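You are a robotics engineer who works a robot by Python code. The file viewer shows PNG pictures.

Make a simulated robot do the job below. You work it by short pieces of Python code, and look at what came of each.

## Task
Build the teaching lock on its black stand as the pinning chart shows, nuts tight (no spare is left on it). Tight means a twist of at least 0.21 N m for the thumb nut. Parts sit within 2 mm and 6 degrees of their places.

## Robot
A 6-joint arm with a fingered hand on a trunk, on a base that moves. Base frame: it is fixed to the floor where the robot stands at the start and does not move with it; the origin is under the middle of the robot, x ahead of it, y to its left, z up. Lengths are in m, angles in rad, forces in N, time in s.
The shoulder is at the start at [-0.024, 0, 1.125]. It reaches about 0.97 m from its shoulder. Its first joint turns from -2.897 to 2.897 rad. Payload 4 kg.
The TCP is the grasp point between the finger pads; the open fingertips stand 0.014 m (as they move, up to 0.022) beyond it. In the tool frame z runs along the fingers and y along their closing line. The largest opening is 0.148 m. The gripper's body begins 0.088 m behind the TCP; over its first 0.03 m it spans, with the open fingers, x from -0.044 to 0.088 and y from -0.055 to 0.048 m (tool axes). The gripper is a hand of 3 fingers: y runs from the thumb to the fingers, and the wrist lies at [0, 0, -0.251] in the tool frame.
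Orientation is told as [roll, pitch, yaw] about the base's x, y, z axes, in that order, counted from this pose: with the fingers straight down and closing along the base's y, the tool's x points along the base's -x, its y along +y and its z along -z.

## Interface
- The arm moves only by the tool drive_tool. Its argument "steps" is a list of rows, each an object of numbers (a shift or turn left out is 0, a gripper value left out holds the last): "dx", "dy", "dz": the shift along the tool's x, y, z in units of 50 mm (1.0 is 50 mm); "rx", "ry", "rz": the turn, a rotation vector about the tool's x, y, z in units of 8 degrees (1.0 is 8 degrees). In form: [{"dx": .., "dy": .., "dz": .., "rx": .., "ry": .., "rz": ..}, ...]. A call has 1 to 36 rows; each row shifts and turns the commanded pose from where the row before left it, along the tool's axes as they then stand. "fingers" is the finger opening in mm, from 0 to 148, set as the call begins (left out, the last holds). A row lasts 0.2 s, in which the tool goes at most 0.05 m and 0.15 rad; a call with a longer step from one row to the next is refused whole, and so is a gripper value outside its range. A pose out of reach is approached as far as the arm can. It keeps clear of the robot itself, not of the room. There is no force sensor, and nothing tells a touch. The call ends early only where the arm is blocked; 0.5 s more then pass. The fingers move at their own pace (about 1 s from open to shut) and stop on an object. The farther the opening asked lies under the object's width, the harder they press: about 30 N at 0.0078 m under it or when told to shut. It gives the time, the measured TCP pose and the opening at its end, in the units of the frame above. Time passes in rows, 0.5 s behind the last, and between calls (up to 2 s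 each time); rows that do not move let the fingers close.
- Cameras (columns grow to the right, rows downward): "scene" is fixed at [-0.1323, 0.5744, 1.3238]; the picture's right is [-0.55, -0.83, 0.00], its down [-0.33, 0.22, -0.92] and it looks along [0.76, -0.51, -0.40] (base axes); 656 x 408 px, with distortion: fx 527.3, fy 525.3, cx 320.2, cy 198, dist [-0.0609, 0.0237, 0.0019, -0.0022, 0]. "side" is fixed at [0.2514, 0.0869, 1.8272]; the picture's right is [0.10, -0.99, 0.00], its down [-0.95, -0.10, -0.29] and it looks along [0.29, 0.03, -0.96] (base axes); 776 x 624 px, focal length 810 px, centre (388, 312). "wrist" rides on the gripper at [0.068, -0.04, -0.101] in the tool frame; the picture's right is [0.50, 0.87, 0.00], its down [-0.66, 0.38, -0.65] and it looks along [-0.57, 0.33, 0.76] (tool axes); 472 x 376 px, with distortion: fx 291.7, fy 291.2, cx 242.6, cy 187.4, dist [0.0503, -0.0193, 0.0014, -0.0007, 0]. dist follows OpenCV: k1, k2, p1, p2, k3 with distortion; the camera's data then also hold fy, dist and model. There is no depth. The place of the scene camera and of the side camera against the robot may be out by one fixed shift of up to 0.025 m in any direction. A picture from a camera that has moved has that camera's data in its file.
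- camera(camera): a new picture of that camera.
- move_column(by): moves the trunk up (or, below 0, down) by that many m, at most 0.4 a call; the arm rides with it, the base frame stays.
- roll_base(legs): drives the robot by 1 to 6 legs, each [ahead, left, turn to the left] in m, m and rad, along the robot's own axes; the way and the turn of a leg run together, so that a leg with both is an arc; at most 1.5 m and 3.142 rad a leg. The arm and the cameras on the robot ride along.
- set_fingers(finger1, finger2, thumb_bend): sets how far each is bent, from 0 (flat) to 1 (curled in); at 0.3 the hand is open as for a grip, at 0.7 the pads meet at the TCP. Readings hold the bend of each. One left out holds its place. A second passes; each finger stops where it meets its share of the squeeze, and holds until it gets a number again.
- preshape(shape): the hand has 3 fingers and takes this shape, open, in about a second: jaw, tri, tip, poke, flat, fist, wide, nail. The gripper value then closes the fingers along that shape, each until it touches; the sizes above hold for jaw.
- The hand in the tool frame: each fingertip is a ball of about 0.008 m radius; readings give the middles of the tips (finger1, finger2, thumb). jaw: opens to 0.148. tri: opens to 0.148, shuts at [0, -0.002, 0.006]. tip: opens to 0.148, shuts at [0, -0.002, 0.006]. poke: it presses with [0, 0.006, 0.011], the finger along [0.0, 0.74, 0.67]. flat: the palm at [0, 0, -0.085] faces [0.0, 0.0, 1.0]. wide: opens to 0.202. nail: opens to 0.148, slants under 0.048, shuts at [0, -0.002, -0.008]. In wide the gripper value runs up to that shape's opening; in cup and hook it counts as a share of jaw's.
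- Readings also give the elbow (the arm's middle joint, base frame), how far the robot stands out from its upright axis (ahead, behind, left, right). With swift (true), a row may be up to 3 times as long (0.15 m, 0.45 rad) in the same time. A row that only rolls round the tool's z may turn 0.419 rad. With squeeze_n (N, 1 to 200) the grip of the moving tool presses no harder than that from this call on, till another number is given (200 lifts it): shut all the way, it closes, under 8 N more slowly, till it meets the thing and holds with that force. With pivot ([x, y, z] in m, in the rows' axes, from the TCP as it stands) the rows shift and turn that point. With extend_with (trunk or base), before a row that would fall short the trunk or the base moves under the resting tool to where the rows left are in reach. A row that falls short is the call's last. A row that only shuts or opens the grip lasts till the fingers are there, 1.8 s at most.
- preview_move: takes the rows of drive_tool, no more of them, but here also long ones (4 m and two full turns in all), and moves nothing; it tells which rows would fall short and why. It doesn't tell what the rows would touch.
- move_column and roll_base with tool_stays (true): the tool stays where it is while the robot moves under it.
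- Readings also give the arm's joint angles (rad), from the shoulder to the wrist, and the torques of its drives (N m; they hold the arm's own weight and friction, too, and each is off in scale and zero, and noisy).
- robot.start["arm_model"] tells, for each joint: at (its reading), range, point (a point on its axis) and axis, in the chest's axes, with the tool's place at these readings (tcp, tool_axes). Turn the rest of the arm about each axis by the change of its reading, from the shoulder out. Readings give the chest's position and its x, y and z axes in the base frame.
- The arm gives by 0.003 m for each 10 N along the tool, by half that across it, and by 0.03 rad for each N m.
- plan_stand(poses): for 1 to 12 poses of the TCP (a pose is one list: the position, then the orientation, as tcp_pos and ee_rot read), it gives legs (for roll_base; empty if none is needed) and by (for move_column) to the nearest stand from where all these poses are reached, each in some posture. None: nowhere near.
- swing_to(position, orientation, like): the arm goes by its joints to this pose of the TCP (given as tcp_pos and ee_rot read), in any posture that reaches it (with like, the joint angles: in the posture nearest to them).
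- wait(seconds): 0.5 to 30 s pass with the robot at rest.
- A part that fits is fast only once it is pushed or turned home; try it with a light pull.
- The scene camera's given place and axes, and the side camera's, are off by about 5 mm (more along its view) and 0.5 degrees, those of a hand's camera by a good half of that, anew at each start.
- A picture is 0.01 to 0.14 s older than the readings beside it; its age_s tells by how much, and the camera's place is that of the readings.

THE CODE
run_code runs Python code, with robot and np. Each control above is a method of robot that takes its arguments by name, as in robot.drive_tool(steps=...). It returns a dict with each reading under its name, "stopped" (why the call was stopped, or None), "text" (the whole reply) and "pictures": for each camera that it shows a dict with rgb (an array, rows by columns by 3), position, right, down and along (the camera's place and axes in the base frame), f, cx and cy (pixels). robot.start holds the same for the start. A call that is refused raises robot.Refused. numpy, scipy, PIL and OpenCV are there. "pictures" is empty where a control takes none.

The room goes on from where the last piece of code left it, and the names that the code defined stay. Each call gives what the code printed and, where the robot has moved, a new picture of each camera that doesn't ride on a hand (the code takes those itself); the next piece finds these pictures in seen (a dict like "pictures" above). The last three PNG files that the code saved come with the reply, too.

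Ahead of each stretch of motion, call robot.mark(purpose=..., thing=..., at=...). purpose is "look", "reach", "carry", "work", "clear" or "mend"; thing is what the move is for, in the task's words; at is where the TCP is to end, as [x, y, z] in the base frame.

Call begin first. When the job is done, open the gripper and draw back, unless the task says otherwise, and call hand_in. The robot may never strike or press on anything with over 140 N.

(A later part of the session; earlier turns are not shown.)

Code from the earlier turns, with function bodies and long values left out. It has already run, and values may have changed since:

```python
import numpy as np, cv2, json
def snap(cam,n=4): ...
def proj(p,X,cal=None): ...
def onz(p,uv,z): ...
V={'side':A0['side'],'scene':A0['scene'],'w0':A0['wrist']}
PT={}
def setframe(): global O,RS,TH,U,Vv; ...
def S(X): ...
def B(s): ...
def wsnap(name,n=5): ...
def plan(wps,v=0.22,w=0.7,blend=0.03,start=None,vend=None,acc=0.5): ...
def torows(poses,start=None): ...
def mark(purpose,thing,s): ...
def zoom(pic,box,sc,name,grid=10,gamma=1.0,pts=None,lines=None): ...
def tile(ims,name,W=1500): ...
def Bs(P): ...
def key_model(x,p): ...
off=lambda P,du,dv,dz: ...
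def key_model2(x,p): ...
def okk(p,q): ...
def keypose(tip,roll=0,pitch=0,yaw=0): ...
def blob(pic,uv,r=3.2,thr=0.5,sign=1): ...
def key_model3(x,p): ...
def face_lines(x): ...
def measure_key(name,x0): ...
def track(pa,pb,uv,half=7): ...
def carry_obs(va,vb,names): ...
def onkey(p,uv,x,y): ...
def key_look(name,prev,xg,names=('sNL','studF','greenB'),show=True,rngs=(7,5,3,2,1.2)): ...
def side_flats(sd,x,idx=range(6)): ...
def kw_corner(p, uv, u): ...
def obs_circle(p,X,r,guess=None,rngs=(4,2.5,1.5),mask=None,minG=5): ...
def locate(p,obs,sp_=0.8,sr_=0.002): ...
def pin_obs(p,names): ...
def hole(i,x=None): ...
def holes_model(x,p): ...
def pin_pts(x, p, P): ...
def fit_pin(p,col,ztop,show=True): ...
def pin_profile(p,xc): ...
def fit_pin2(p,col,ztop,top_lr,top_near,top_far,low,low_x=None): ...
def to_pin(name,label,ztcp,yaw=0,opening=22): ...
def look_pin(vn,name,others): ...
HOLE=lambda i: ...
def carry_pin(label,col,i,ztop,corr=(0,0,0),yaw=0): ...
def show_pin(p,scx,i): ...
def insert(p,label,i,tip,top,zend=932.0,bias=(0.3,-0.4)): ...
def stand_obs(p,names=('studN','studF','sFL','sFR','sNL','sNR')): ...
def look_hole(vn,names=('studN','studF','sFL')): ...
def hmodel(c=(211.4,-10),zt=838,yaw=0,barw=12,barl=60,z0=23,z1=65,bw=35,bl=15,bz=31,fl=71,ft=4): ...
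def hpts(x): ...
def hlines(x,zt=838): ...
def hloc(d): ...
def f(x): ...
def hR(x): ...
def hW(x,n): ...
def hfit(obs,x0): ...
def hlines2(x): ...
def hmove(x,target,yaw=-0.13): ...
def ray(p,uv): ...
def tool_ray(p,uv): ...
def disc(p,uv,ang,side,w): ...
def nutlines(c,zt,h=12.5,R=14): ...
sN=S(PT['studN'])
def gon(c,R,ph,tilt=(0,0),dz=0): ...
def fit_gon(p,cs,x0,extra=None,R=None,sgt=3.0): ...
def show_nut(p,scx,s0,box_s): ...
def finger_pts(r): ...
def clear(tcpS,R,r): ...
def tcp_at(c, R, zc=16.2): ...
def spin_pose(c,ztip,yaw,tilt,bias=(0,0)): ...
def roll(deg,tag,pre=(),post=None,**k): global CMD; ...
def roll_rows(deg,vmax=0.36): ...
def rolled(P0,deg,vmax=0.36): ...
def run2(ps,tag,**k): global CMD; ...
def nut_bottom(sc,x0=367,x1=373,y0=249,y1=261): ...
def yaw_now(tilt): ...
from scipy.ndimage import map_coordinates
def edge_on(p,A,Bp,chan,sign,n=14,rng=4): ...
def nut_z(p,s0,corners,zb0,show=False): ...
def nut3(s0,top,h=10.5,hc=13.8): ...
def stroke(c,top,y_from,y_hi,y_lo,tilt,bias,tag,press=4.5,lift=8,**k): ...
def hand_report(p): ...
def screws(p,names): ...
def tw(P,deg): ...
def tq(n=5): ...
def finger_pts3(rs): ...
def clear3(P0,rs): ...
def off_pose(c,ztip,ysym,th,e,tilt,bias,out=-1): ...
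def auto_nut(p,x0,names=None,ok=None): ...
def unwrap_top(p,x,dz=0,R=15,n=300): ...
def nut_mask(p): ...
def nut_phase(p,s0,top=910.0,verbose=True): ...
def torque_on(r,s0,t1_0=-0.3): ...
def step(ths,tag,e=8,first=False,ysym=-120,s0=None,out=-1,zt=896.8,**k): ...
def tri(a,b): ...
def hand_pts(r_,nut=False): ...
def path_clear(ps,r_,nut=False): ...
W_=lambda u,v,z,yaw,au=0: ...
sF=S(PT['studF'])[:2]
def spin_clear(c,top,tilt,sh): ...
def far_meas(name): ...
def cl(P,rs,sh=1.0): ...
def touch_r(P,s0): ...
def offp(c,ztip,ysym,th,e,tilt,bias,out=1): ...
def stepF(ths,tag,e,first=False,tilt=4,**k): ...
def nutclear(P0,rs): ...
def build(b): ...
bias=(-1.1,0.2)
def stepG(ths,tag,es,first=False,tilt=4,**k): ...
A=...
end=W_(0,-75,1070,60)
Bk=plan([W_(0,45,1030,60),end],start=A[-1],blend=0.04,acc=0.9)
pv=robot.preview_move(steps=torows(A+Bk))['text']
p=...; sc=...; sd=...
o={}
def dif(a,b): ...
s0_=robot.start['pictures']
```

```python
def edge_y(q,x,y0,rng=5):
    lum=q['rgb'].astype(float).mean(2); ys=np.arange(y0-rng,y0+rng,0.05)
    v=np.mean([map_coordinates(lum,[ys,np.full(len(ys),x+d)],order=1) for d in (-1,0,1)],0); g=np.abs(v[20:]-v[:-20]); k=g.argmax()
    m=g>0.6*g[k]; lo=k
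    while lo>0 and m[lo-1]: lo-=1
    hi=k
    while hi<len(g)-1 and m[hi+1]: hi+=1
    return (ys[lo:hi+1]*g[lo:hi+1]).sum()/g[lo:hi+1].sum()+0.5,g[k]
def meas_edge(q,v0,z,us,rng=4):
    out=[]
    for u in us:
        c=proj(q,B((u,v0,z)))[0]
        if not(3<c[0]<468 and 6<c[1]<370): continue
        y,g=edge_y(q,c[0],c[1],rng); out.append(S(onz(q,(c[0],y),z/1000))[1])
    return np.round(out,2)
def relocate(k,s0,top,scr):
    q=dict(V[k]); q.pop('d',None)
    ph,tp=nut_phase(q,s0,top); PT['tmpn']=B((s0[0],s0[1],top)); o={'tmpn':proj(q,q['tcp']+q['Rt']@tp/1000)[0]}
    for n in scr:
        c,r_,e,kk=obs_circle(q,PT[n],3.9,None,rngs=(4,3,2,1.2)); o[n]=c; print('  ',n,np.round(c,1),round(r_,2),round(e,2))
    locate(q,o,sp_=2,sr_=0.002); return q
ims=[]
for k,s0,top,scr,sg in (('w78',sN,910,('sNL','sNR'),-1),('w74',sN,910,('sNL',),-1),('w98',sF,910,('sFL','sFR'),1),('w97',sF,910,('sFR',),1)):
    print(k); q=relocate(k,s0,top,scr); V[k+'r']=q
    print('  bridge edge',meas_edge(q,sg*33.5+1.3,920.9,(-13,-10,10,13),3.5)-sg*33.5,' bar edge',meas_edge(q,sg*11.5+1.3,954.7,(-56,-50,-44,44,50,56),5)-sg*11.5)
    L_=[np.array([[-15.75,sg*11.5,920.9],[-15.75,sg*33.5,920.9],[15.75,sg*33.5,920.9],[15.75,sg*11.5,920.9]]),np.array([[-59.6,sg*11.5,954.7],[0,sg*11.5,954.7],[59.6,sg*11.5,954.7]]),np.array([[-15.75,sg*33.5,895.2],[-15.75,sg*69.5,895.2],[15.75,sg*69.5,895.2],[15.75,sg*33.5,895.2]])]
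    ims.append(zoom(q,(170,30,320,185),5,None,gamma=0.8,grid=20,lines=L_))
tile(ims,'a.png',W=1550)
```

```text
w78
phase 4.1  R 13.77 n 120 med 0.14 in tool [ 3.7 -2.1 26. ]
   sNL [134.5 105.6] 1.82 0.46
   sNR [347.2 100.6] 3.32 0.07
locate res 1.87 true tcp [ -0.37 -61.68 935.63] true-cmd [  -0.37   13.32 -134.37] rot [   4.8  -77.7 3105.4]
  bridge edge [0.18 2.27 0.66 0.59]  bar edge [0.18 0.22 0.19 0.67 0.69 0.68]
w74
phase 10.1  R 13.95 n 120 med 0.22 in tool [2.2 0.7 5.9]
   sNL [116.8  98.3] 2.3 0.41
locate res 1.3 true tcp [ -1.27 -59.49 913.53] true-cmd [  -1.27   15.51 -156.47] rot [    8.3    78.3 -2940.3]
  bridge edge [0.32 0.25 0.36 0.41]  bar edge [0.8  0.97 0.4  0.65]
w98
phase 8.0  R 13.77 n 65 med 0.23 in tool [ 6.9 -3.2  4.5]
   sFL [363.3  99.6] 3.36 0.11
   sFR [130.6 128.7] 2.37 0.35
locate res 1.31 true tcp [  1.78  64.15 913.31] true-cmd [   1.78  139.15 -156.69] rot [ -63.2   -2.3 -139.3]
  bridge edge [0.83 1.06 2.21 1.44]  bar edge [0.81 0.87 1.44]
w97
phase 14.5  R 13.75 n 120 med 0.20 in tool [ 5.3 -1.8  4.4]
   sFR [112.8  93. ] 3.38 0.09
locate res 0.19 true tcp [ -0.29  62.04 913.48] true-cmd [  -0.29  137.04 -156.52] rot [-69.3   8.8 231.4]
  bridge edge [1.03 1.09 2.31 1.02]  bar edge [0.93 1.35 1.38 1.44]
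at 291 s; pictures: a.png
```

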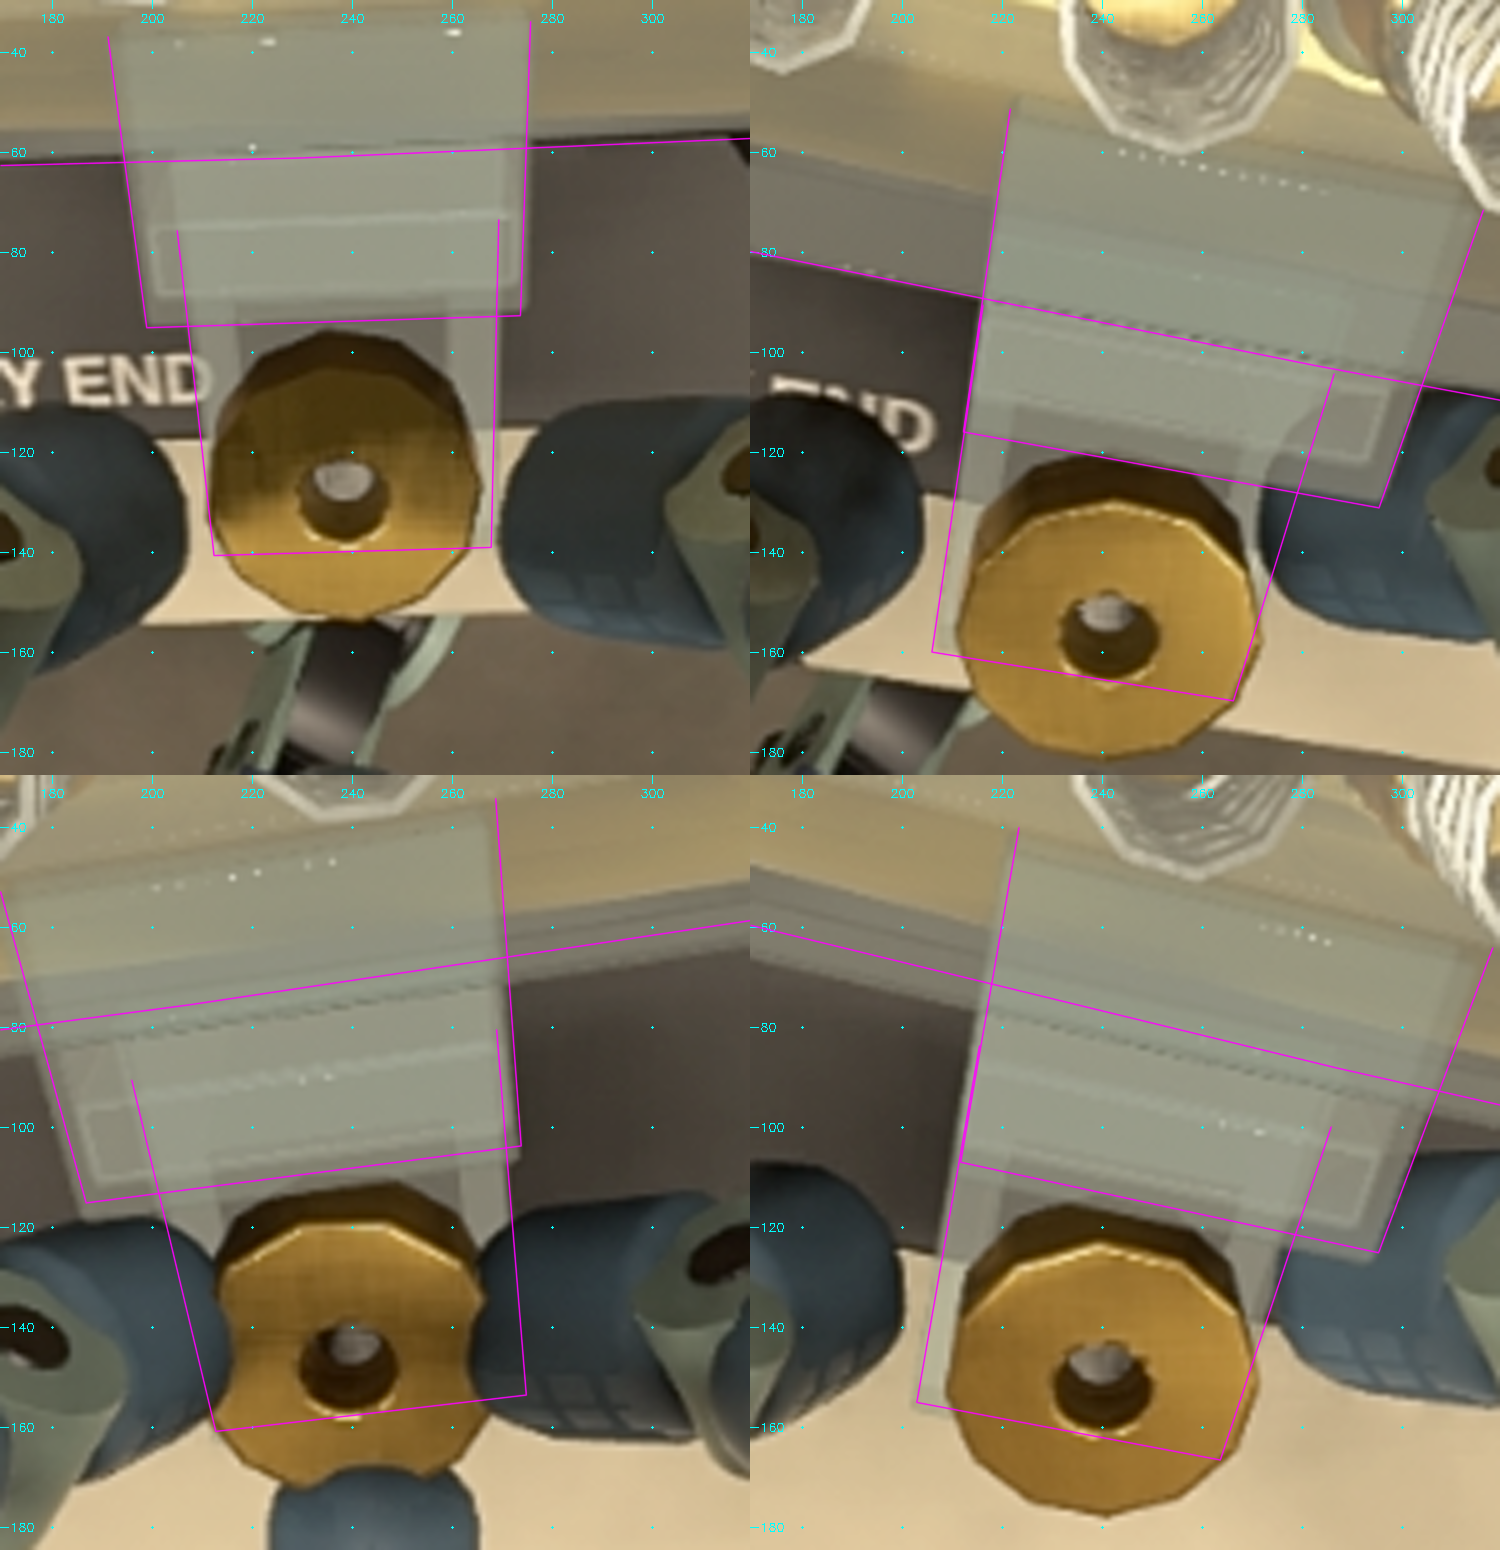

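Request:
hand_in()

```text
Handed in.
```

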